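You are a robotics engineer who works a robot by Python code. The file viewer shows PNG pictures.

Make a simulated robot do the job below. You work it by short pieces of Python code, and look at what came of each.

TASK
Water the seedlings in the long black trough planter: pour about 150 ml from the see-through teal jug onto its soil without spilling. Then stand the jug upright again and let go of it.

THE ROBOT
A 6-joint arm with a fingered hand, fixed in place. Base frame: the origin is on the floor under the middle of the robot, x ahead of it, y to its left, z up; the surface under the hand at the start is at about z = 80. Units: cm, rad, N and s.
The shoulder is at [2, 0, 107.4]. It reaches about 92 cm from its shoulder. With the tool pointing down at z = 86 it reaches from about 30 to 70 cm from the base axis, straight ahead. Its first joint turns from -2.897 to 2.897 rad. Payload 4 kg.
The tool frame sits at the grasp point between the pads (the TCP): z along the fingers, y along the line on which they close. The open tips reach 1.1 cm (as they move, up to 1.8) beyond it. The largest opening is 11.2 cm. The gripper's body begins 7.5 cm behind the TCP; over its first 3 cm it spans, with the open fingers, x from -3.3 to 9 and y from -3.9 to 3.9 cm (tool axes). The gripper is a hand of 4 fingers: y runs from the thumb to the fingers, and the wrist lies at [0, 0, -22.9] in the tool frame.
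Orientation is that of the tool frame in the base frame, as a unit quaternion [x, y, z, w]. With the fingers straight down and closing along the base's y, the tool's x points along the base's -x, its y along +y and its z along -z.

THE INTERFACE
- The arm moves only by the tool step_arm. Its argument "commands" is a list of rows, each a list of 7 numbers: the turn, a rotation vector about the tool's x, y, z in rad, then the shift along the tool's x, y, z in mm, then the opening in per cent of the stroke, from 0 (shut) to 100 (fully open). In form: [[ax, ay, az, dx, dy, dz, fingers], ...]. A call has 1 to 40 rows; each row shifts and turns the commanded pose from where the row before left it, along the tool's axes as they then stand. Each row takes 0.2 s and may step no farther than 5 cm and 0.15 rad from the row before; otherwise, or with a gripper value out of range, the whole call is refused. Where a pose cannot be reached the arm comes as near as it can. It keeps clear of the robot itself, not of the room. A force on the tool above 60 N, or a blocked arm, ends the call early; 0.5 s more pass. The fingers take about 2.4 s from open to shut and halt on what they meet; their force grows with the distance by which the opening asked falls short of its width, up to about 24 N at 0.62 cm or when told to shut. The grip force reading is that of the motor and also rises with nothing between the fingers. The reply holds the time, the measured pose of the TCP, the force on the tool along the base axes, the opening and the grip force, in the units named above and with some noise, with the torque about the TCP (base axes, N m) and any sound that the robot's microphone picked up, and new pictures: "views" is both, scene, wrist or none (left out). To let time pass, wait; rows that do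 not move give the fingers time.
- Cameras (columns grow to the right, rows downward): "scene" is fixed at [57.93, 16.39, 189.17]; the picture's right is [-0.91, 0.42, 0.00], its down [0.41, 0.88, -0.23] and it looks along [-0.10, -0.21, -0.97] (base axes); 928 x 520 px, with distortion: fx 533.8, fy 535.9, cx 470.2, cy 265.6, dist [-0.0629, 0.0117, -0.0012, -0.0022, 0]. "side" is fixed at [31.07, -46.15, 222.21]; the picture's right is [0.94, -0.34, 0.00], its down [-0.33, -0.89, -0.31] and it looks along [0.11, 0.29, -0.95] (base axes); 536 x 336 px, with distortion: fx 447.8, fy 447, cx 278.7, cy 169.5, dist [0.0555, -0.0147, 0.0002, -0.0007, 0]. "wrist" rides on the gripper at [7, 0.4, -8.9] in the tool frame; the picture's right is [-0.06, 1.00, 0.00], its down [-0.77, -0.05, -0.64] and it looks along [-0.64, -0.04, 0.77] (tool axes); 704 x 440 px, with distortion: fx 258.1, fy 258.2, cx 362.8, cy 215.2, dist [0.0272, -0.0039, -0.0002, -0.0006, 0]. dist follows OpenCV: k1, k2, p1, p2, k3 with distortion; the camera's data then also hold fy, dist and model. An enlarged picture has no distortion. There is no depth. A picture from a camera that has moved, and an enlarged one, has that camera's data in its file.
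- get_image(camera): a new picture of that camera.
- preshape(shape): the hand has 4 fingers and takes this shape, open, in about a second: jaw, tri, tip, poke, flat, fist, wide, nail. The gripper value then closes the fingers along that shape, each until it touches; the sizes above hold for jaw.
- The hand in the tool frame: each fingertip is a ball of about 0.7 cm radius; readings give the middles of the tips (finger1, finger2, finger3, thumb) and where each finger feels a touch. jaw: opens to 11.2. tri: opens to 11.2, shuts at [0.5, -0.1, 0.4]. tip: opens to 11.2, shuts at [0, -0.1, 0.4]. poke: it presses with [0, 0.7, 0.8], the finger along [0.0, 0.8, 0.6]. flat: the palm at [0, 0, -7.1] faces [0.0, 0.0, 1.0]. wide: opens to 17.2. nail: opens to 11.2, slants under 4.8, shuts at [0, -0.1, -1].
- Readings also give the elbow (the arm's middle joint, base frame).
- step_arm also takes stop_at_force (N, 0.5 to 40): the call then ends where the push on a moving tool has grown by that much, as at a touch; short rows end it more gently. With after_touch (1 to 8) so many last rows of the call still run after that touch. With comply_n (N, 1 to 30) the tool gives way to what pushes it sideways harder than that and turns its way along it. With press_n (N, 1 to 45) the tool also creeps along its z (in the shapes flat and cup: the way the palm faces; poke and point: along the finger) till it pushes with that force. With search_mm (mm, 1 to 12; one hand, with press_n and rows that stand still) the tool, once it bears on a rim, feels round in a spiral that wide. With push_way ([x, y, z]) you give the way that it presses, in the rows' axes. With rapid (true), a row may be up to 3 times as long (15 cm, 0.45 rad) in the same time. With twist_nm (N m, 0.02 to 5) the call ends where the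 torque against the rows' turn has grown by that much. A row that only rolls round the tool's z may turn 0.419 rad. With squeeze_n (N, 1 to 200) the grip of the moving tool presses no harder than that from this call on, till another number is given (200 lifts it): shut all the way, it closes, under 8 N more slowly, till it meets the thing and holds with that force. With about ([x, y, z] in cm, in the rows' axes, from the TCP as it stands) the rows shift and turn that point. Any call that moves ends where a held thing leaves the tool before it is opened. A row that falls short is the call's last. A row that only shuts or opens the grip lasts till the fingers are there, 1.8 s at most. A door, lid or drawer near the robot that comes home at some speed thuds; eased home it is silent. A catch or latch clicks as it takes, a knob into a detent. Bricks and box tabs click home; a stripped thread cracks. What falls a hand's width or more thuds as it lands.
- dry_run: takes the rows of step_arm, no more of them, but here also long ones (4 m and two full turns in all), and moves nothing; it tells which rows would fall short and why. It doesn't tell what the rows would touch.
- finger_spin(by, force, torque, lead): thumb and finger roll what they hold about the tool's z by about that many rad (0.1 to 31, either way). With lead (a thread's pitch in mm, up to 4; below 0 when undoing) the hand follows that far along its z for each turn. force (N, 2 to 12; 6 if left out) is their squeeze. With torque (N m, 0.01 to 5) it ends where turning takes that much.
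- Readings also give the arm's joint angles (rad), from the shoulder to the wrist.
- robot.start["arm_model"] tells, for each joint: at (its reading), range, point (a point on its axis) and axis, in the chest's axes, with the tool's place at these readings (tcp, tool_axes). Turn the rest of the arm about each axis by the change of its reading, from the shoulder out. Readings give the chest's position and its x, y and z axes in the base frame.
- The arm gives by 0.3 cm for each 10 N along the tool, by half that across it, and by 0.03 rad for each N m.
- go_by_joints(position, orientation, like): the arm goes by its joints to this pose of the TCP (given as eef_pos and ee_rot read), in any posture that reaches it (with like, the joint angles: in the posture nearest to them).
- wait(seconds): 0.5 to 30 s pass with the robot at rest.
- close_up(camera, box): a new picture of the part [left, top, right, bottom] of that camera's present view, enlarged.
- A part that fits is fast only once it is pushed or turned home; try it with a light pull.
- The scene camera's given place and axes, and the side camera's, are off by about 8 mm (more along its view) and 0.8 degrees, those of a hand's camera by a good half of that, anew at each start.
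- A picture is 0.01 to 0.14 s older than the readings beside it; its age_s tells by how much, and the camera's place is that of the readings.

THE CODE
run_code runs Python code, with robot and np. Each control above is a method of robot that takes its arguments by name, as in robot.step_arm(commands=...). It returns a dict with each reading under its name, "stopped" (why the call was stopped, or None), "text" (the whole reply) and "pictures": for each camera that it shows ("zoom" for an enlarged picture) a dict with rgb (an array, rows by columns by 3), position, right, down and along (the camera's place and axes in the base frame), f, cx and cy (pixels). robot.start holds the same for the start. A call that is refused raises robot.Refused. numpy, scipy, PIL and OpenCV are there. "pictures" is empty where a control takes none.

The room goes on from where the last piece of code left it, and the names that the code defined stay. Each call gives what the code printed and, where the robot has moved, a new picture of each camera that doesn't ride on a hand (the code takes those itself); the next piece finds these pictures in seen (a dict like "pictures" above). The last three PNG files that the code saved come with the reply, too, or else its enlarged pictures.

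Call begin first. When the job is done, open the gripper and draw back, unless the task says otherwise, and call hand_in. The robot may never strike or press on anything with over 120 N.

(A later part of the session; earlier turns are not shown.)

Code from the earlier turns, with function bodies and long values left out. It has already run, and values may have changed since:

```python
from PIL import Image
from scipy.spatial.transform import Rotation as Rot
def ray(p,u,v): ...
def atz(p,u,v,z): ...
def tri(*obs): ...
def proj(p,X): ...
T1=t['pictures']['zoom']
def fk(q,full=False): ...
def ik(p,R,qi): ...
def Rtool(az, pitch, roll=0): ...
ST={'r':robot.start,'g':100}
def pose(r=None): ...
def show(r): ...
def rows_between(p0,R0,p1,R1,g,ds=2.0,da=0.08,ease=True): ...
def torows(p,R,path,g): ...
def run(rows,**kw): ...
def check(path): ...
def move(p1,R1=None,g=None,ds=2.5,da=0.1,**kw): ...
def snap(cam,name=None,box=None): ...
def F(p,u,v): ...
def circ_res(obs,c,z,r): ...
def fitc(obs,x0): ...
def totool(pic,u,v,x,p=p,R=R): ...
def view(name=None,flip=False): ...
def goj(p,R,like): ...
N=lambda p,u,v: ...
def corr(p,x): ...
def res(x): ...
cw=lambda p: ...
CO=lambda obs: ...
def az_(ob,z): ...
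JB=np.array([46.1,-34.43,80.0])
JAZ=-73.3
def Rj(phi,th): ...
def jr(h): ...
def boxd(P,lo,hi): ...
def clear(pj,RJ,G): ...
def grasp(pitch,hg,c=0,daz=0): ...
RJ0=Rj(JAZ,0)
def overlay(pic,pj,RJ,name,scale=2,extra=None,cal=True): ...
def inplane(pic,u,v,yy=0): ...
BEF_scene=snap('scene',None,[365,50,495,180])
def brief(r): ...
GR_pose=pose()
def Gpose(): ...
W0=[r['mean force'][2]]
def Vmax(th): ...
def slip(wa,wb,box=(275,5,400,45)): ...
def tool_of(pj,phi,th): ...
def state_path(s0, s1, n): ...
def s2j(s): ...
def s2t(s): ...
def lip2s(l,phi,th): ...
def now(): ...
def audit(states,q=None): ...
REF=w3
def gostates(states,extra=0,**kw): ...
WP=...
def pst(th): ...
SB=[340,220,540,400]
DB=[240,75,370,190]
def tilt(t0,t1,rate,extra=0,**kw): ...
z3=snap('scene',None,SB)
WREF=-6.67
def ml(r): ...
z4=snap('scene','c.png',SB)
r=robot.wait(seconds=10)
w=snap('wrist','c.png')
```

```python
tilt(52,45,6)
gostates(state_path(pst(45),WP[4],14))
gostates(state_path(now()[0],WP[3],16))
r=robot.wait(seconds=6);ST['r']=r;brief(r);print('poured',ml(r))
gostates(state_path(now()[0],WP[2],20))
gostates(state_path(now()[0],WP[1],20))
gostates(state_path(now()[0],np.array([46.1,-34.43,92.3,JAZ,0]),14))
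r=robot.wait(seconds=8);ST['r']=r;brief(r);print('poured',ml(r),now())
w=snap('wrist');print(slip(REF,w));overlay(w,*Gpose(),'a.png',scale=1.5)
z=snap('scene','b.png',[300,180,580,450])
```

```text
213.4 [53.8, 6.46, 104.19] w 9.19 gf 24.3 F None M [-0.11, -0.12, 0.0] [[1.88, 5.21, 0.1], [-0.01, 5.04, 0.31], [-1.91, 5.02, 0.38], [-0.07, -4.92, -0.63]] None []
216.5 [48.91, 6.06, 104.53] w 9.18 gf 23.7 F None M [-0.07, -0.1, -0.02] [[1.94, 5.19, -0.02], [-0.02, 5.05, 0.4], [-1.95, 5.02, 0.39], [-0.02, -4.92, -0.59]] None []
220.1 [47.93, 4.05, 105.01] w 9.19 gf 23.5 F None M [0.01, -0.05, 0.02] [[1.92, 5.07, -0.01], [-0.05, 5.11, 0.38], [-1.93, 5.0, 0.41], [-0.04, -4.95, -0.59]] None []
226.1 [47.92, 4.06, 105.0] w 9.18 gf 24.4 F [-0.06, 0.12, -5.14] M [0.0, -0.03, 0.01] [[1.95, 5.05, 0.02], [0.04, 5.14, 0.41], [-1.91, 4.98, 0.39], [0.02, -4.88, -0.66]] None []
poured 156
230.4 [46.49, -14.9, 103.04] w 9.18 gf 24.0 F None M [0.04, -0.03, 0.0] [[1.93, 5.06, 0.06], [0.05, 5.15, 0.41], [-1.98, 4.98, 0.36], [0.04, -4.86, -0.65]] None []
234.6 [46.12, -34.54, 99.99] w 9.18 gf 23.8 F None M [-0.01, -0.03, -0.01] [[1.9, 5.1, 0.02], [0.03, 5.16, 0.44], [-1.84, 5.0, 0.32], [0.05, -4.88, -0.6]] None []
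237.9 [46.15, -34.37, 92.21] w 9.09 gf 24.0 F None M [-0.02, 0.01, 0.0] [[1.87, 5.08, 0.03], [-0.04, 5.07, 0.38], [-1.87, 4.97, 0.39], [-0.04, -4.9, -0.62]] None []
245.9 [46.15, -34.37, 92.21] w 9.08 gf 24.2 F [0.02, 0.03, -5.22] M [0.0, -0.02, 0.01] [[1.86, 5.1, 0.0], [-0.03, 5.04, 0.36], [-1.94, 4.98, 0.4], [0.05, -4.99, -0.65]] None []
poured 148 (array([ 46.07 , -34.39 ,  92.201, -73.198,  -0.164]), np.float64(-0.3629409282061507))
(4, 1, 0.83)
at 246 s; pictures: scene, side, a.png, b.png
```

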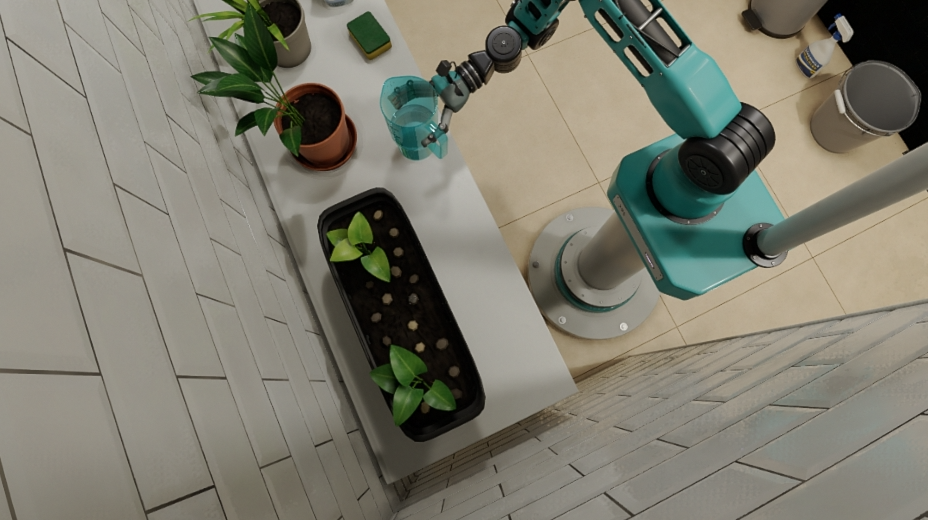

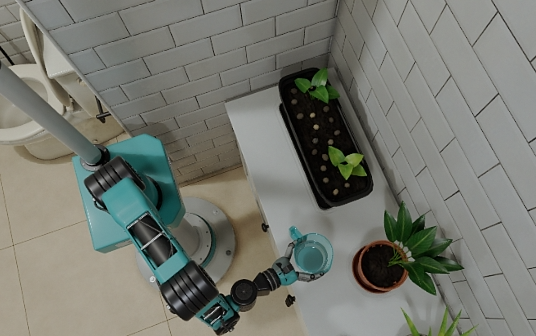

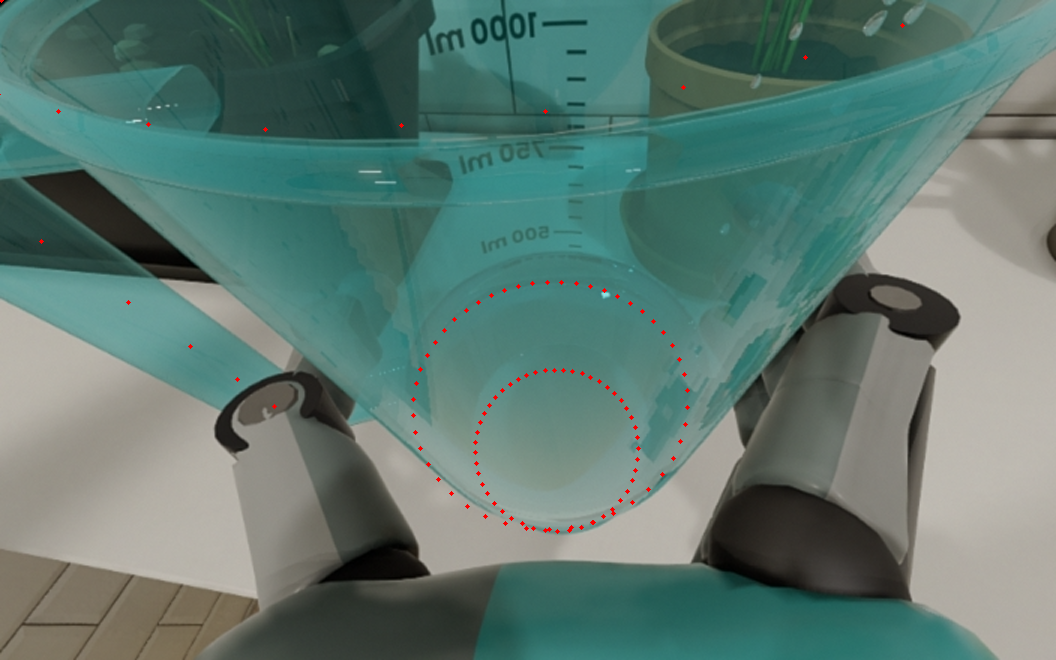

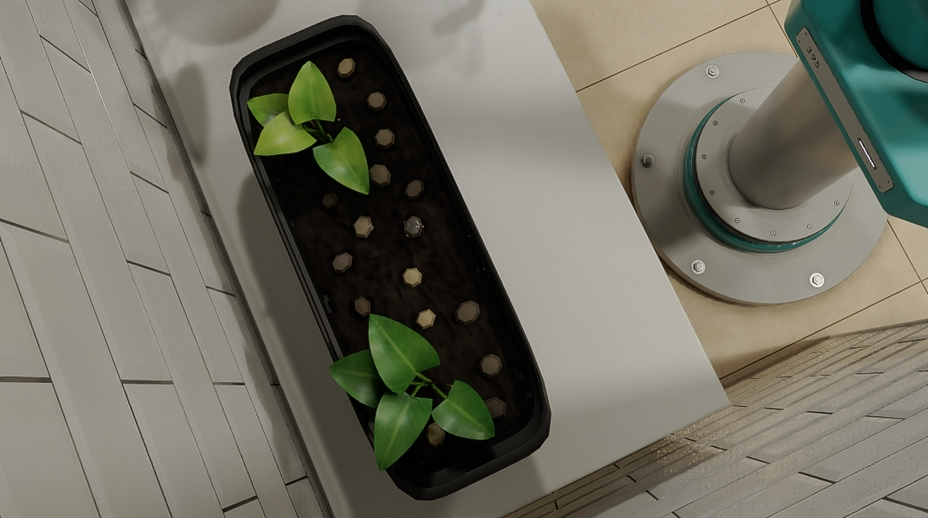

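```python
p,R=pose();Rn=Rot.from_rotvec(np.radians(-1.0)*R[:,1]).as_matrix()@GR_pose[1]
print('pitch before/after',np.degrees(np.arcsin(-GR_pose[1][2,2])),np.degrees(np.arcsin(-Rn[2,2])))
move([46.2,-34.41,91.2],Rn,ds=0.3)
for i in range(14):
    p,R=pose();d=R.T@np.array([0,0,-1.5])
    r=robot.step_arm(commands=[[0,0,0,*map(float,d),0]]+[[0,0,0,0,0,0,0]]*4);ST['r']=r;brief(r)
    if r['mean force'][2]>-0.8: break
```

```text
pitch before/after 11.23377769696248 12.233775176931726
{'clock': 247.3, 'eef_pos': [46.18, -34.46, 91.29], 'ee_rot': [0.774, 0.064, 0.628, -0.054], 'ft_force': [0.3, 1.1, -5.6], 'moment': [0.02, -0.05, 0.04], 'width': 9.08, 'gripper_force': 24.2, 'joint angles': [1.218, 1.159, 0.0, 1.868, -1.34, -0.15, 0.155], 'stopped': None}
248.4 [46.22, -34.41, 91.12] w 9.17 gf 24.4 F [-0.12, 0.13, -5.5] M [-0.01, -0.04, 0.0] [[1.93, 5.1, 0.08], [-0.04, 5.08, 0.35], [-1.92, 4.98, 0.37], [0.01, -4.85, -0.57]] None []
249.5 [46.26, -34.45, 91.01] w 9.17 gf 23.9 F [0.06, 0.22, -5.29] M [0.01, -0.01, 0.01] [[1.9, 5.14, -0.07], [-0.03, 5.13, 0.34], [-1.87, 5.01, 0.41], [-0.04, -4.95, -0.55]] None []
250.6 [46.24, -34.29, 90.8] w 9.17 gf 24.4 F [0.18, -0.05, -5.01] M [0.01, -0.04, 0.01] [[1.88, 5.16, -0.03], [0.04, 5.18, 0.42], [-1.84, 4.97, 0.42], [0.0, -4.87, -0.63]] None []
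251.7 [46.29, -34.52, 90.73] w 9.17 gf 24.2 F [-0.41, 0.06, -5.05] M [0.0, -0.01, 0.0] [[1.94, 5.17, -0.01], [0.02, 5.15, 0.36], [-1.9, 5.06, 0.35], [0.03, -4.8, -0.65]] None []
252.8 [46.34, -34.55, 90.54] w 9.17 gf 23.7 F [-0.06, 0.23, -5.14] M [-0.01, -0.03, -0.01] [[1.91, 5.11, 0.0], [0.01, 5.12, 0.38], [-1.89, 5.0, 0.4], [0.01, -4.91, -0.57]] None []
253.9 [46.29, -34.52, 90.49] w 9.17 gf 24.0 F [0.26, 0.0, -1.82] M [-0.06, -0.03, 0.0] [[1.91, 5.12, -0.07], [0.05, 5.04, 0.41], [-1.95, 5.01, 0.42], [0.0, -4.92, -0.59]] None []
255.0 [46.17, -34.39, 90.57] w 9.17 gf 23.5 F [0.0, 0.37, 2.46] M [-0.05, 0.01, 0.01] [[1.88, 5.01, -0.01], [-0.03, 5.08, 0.4], [-1.88, 5.0, 0.33], [-0.03, -4.95, -0.57]] None []
at 255 s; pictures: scene, side
```

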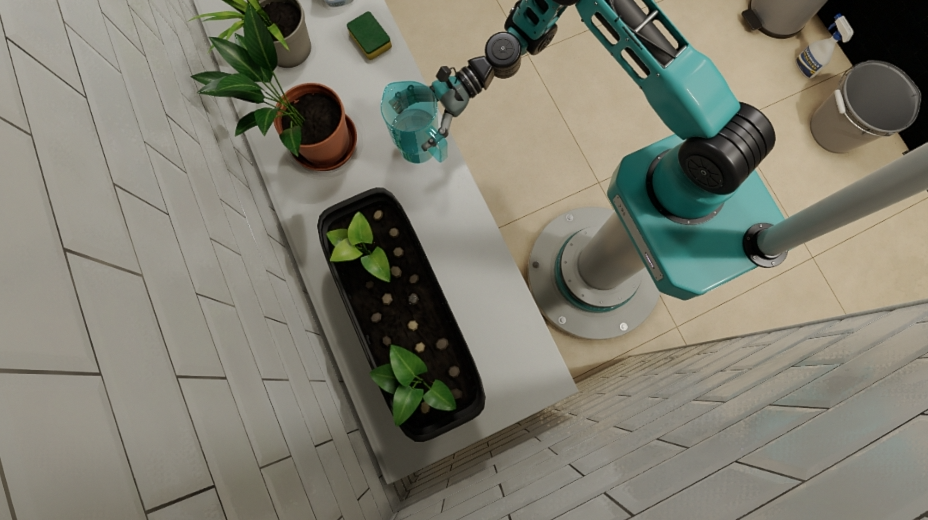

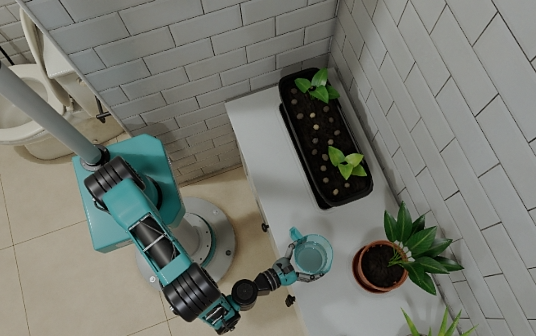

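```python
for g in (56,60,64,68,72):
    r=robot.step_arm(commands=[[0,0,0,0,0,0,g]]*3);ST['r']=r;brief(r)
ST['g']=72
print(r['fingertips'])
w=view();overlay(w,JB,RJ0,'a.png',scale=1.5)
z=snap('side','b.png',[275,220,345,290])
z=snap('scene','c.png',[365,60,485,180])
```

```text
257.1 [46.16, -34.39, 90.6] w 9.57 gf 0.0 F [-0.18, -0.2, -1.34] M [0.0, 0.01, 0.02] [None, [0.03, 5.14, 0.33], None, [0.07, -4.93, -1.09]] None []
258.4 [46.16, -34.4, 90.6] w 10.27 gf 0.1 F [0.08, -0.3, -0.2] M [0.03, 0.0, 0.0] [[1.97, 4.99, -2.08], None, None, None] None []
259.6 [46.15, -34.4, 90.6] w 10.95 gf 0.0 F [-0.12, -0.85, 0.14] M [0.05, 0.01, 0.02] [[2.05, 5.0, -1.92], None, None, None] None []
260.9 [46.16, -34.39, 90.6] w 11.37 gf 0.0 F [-0.13, -0.12, 0.08] M [0.01, 0.01, -0.04] None None []
262.2 [46.17, -34.39, 90.6] w 12.16 gf 0.0 F [-0.07, 0.03, -0.19] M [0.02, 0.02, 0.01] None None []
[[1.97, 6.74, 0.07], [0.04, 6.81, -0.01], [-1.91, 6.73, 0.06], [0.01, -6.89, -0.07]]
at 263 s; pictures: scene, side, a.png, b.png, c.png
```

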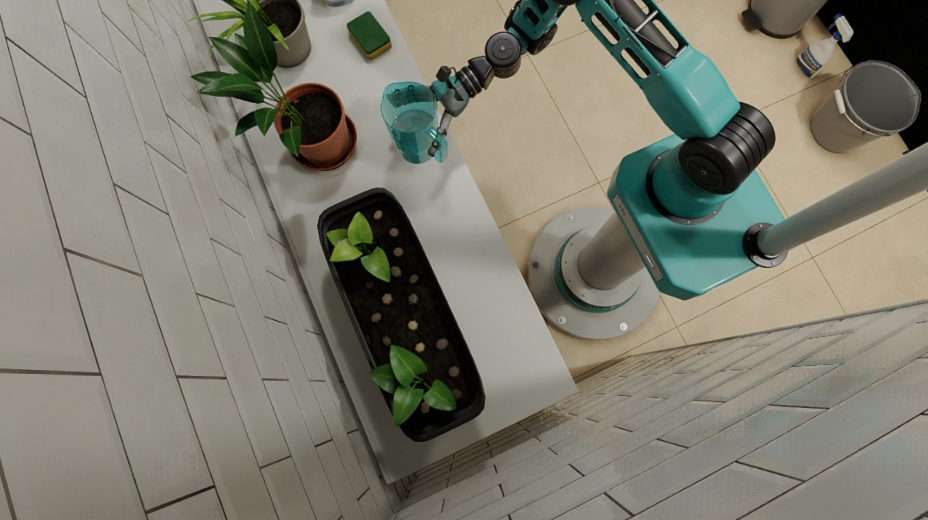

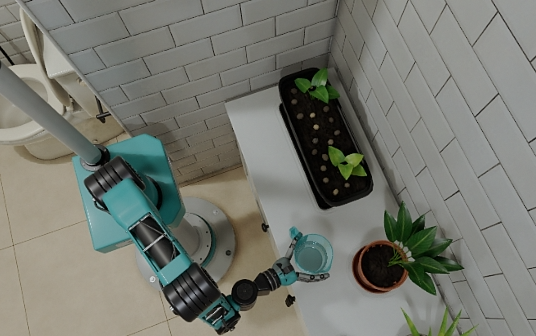

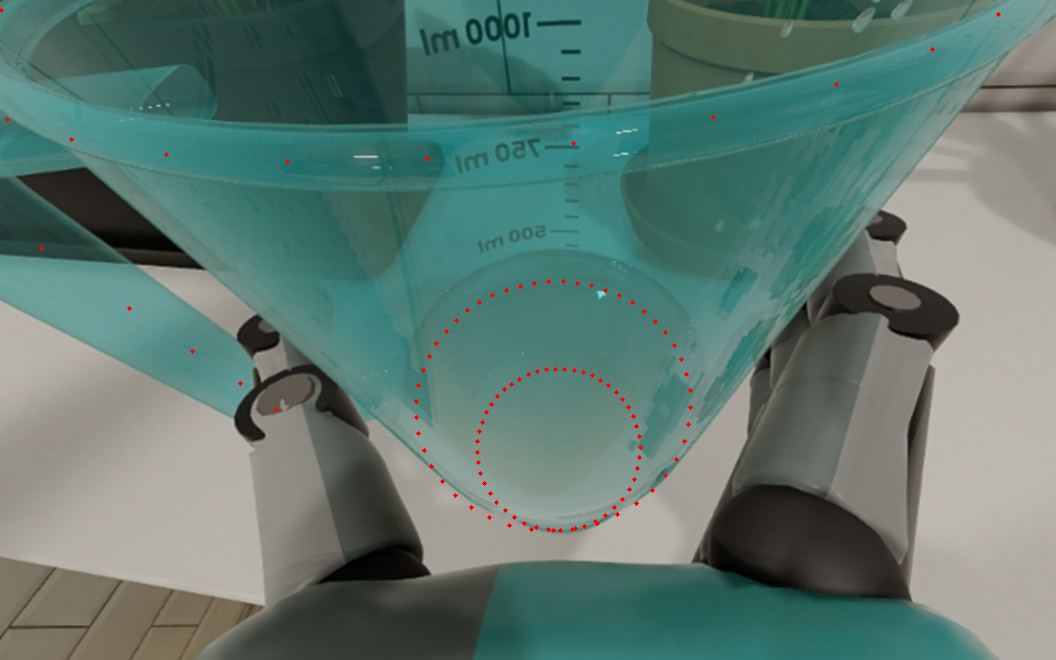

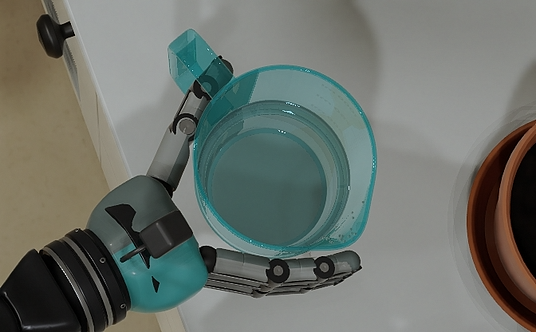

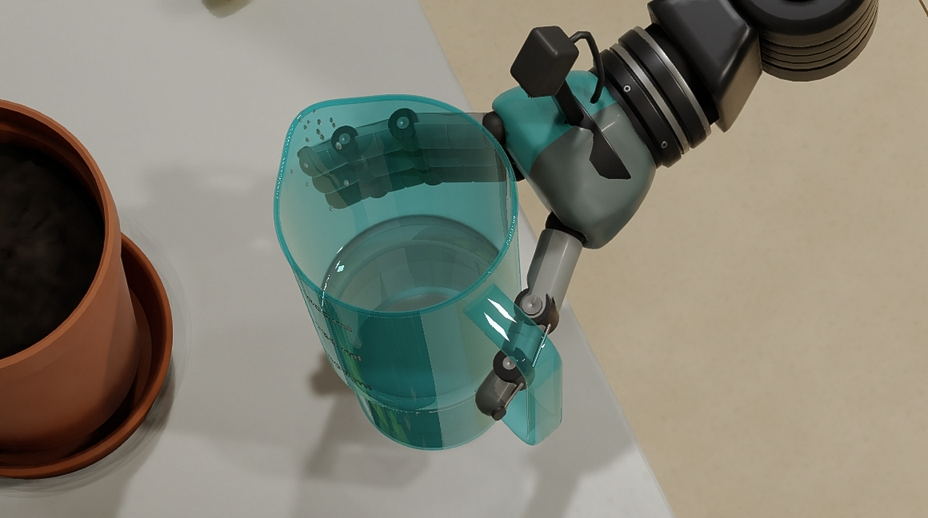

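```python
p,R=pose()
move(p-4*R[:,2],R,ds=0.5,stop_at_force=3)
move(p-14*R[:,2],R,ds=1.5)
w=view();za=snap('wrist',None,[270,0,470,140])
move([32,-36,108],Rtool(8,20),g=100)
r=robot.wait(seconds=2);ST['r']=r;brief(r)
Image.fromarray(za['rgb']).save('a.png')
z=snap('scene',None,[365,50,495,180]);Image.fromarray(np.hstack([BEF_scene['rgb'][:,200:700],z['rgb'][:,200:700]])).save('b.png')
t=snap('scene',None,[290,170,510,460]);Image.fromarray(np.hstack([T1['rgb'][:,250:800],t['rgb'][:,250:800]])).save('c.png')
```

```text
{'clock': 265.5, 'eef_pos': [42.28, -35.14, 91.03], 'ee_rot': [0.775, 0.065, 0.626, -0.054], 'ft_force': [-0.9, 0.8, 0.2], 'moment': [-0.02, 0.01, 0.0], 'width': 12.16, 'gripper_force': 0.1, 'joint angles': [1.309, 1.161, 0.0, 1.92, -1.356, -0.075, 0.082], 'stopped': None}
{'clock': 268.0, 'eef_pos': [32.72, -36.8, 93.59], 'ee_rot': [0.774, 0.068, 0.626, -0.057], 'ft_force': [-0.1, 0.7, 0.5], 'moment': [0.02, 0.06, -0.03], 'width': 12.16, 'gripper_force': 0.0, 'joint angles': [1.545, 1.089, 0.0, 2.009, -1.367, 0.157, 0.014], 'stopped': None}
{'clock': 270.7, 'eef_pos': [31.91, -35.89, 108.1], 'ee_rot': [0.816, 0.057, 0.574, -0.041], 'ft_force': [0.1, 0.4, -1.2], 'moment': [-0.03, 0.03, -0.02], 'width': 17.15, 'gripper_force': 0.2, 'joint angles': [1.539, 0.628, 0.0, 2.093, -1.293, 0.232, 0.37], 'stopped': None}
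272.7 [31.91, -35.9, 108.09] w 17.15 gf 0.1 F [0.0, -0.07, -0.21] M [-0.02, -0.01, 0.02] None None []
at 273 s; pictures: scene, side, a.png, b.png, c.png
```

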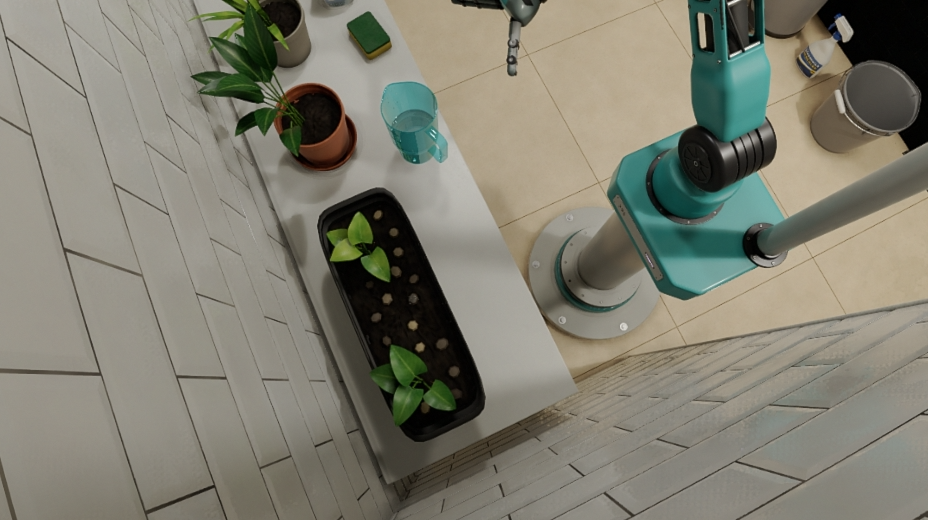

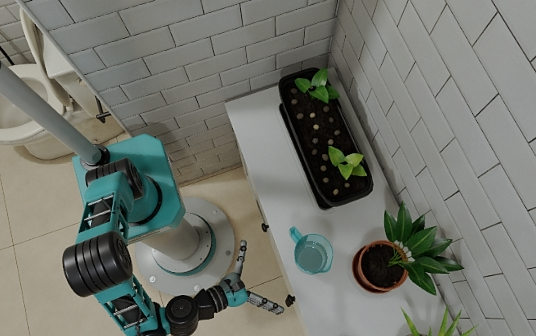

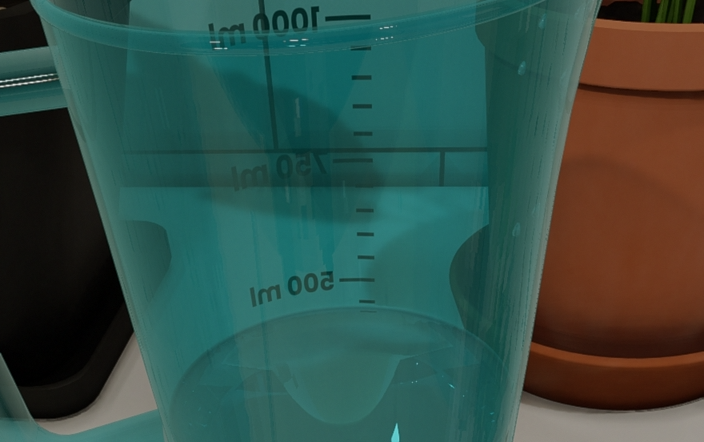

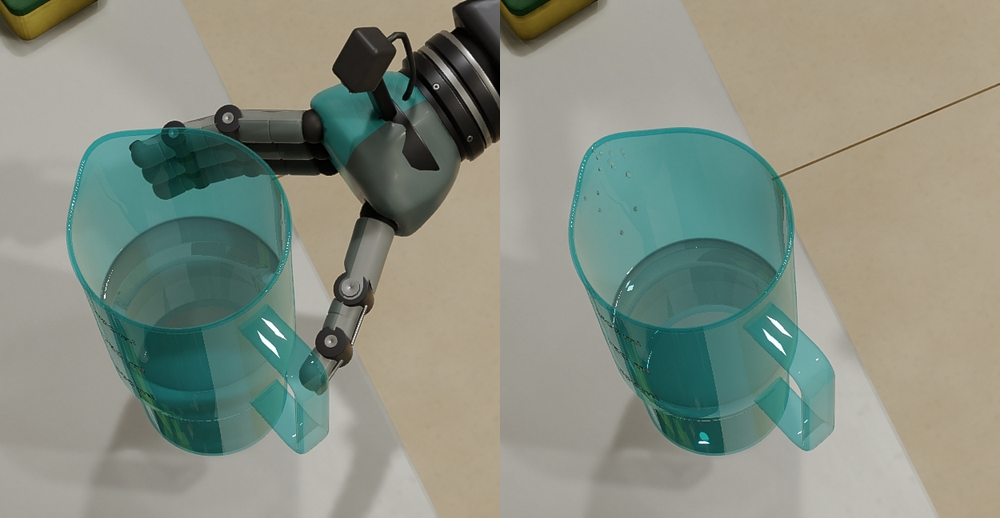

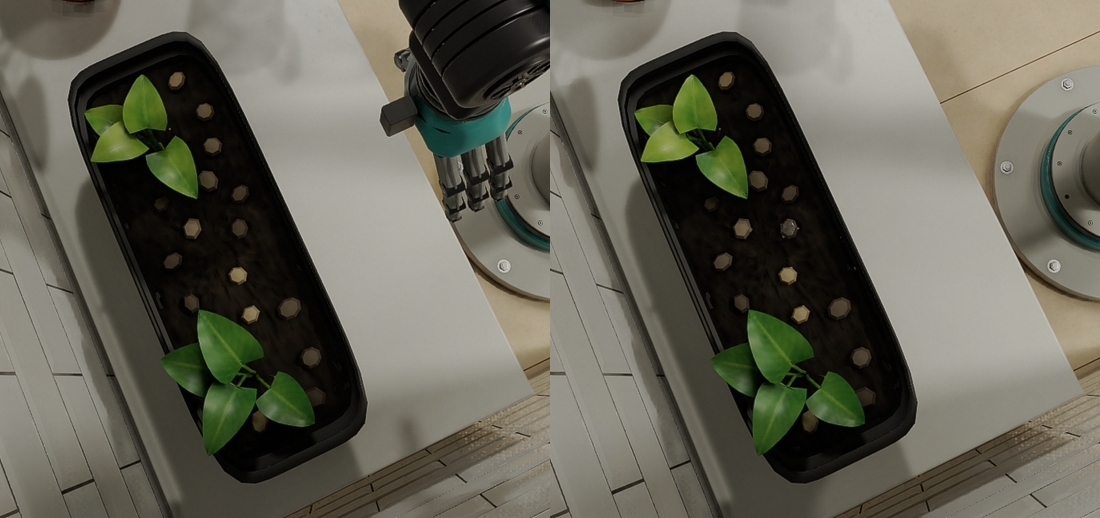

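Request:
hand_in()

```text
Handed in.
```

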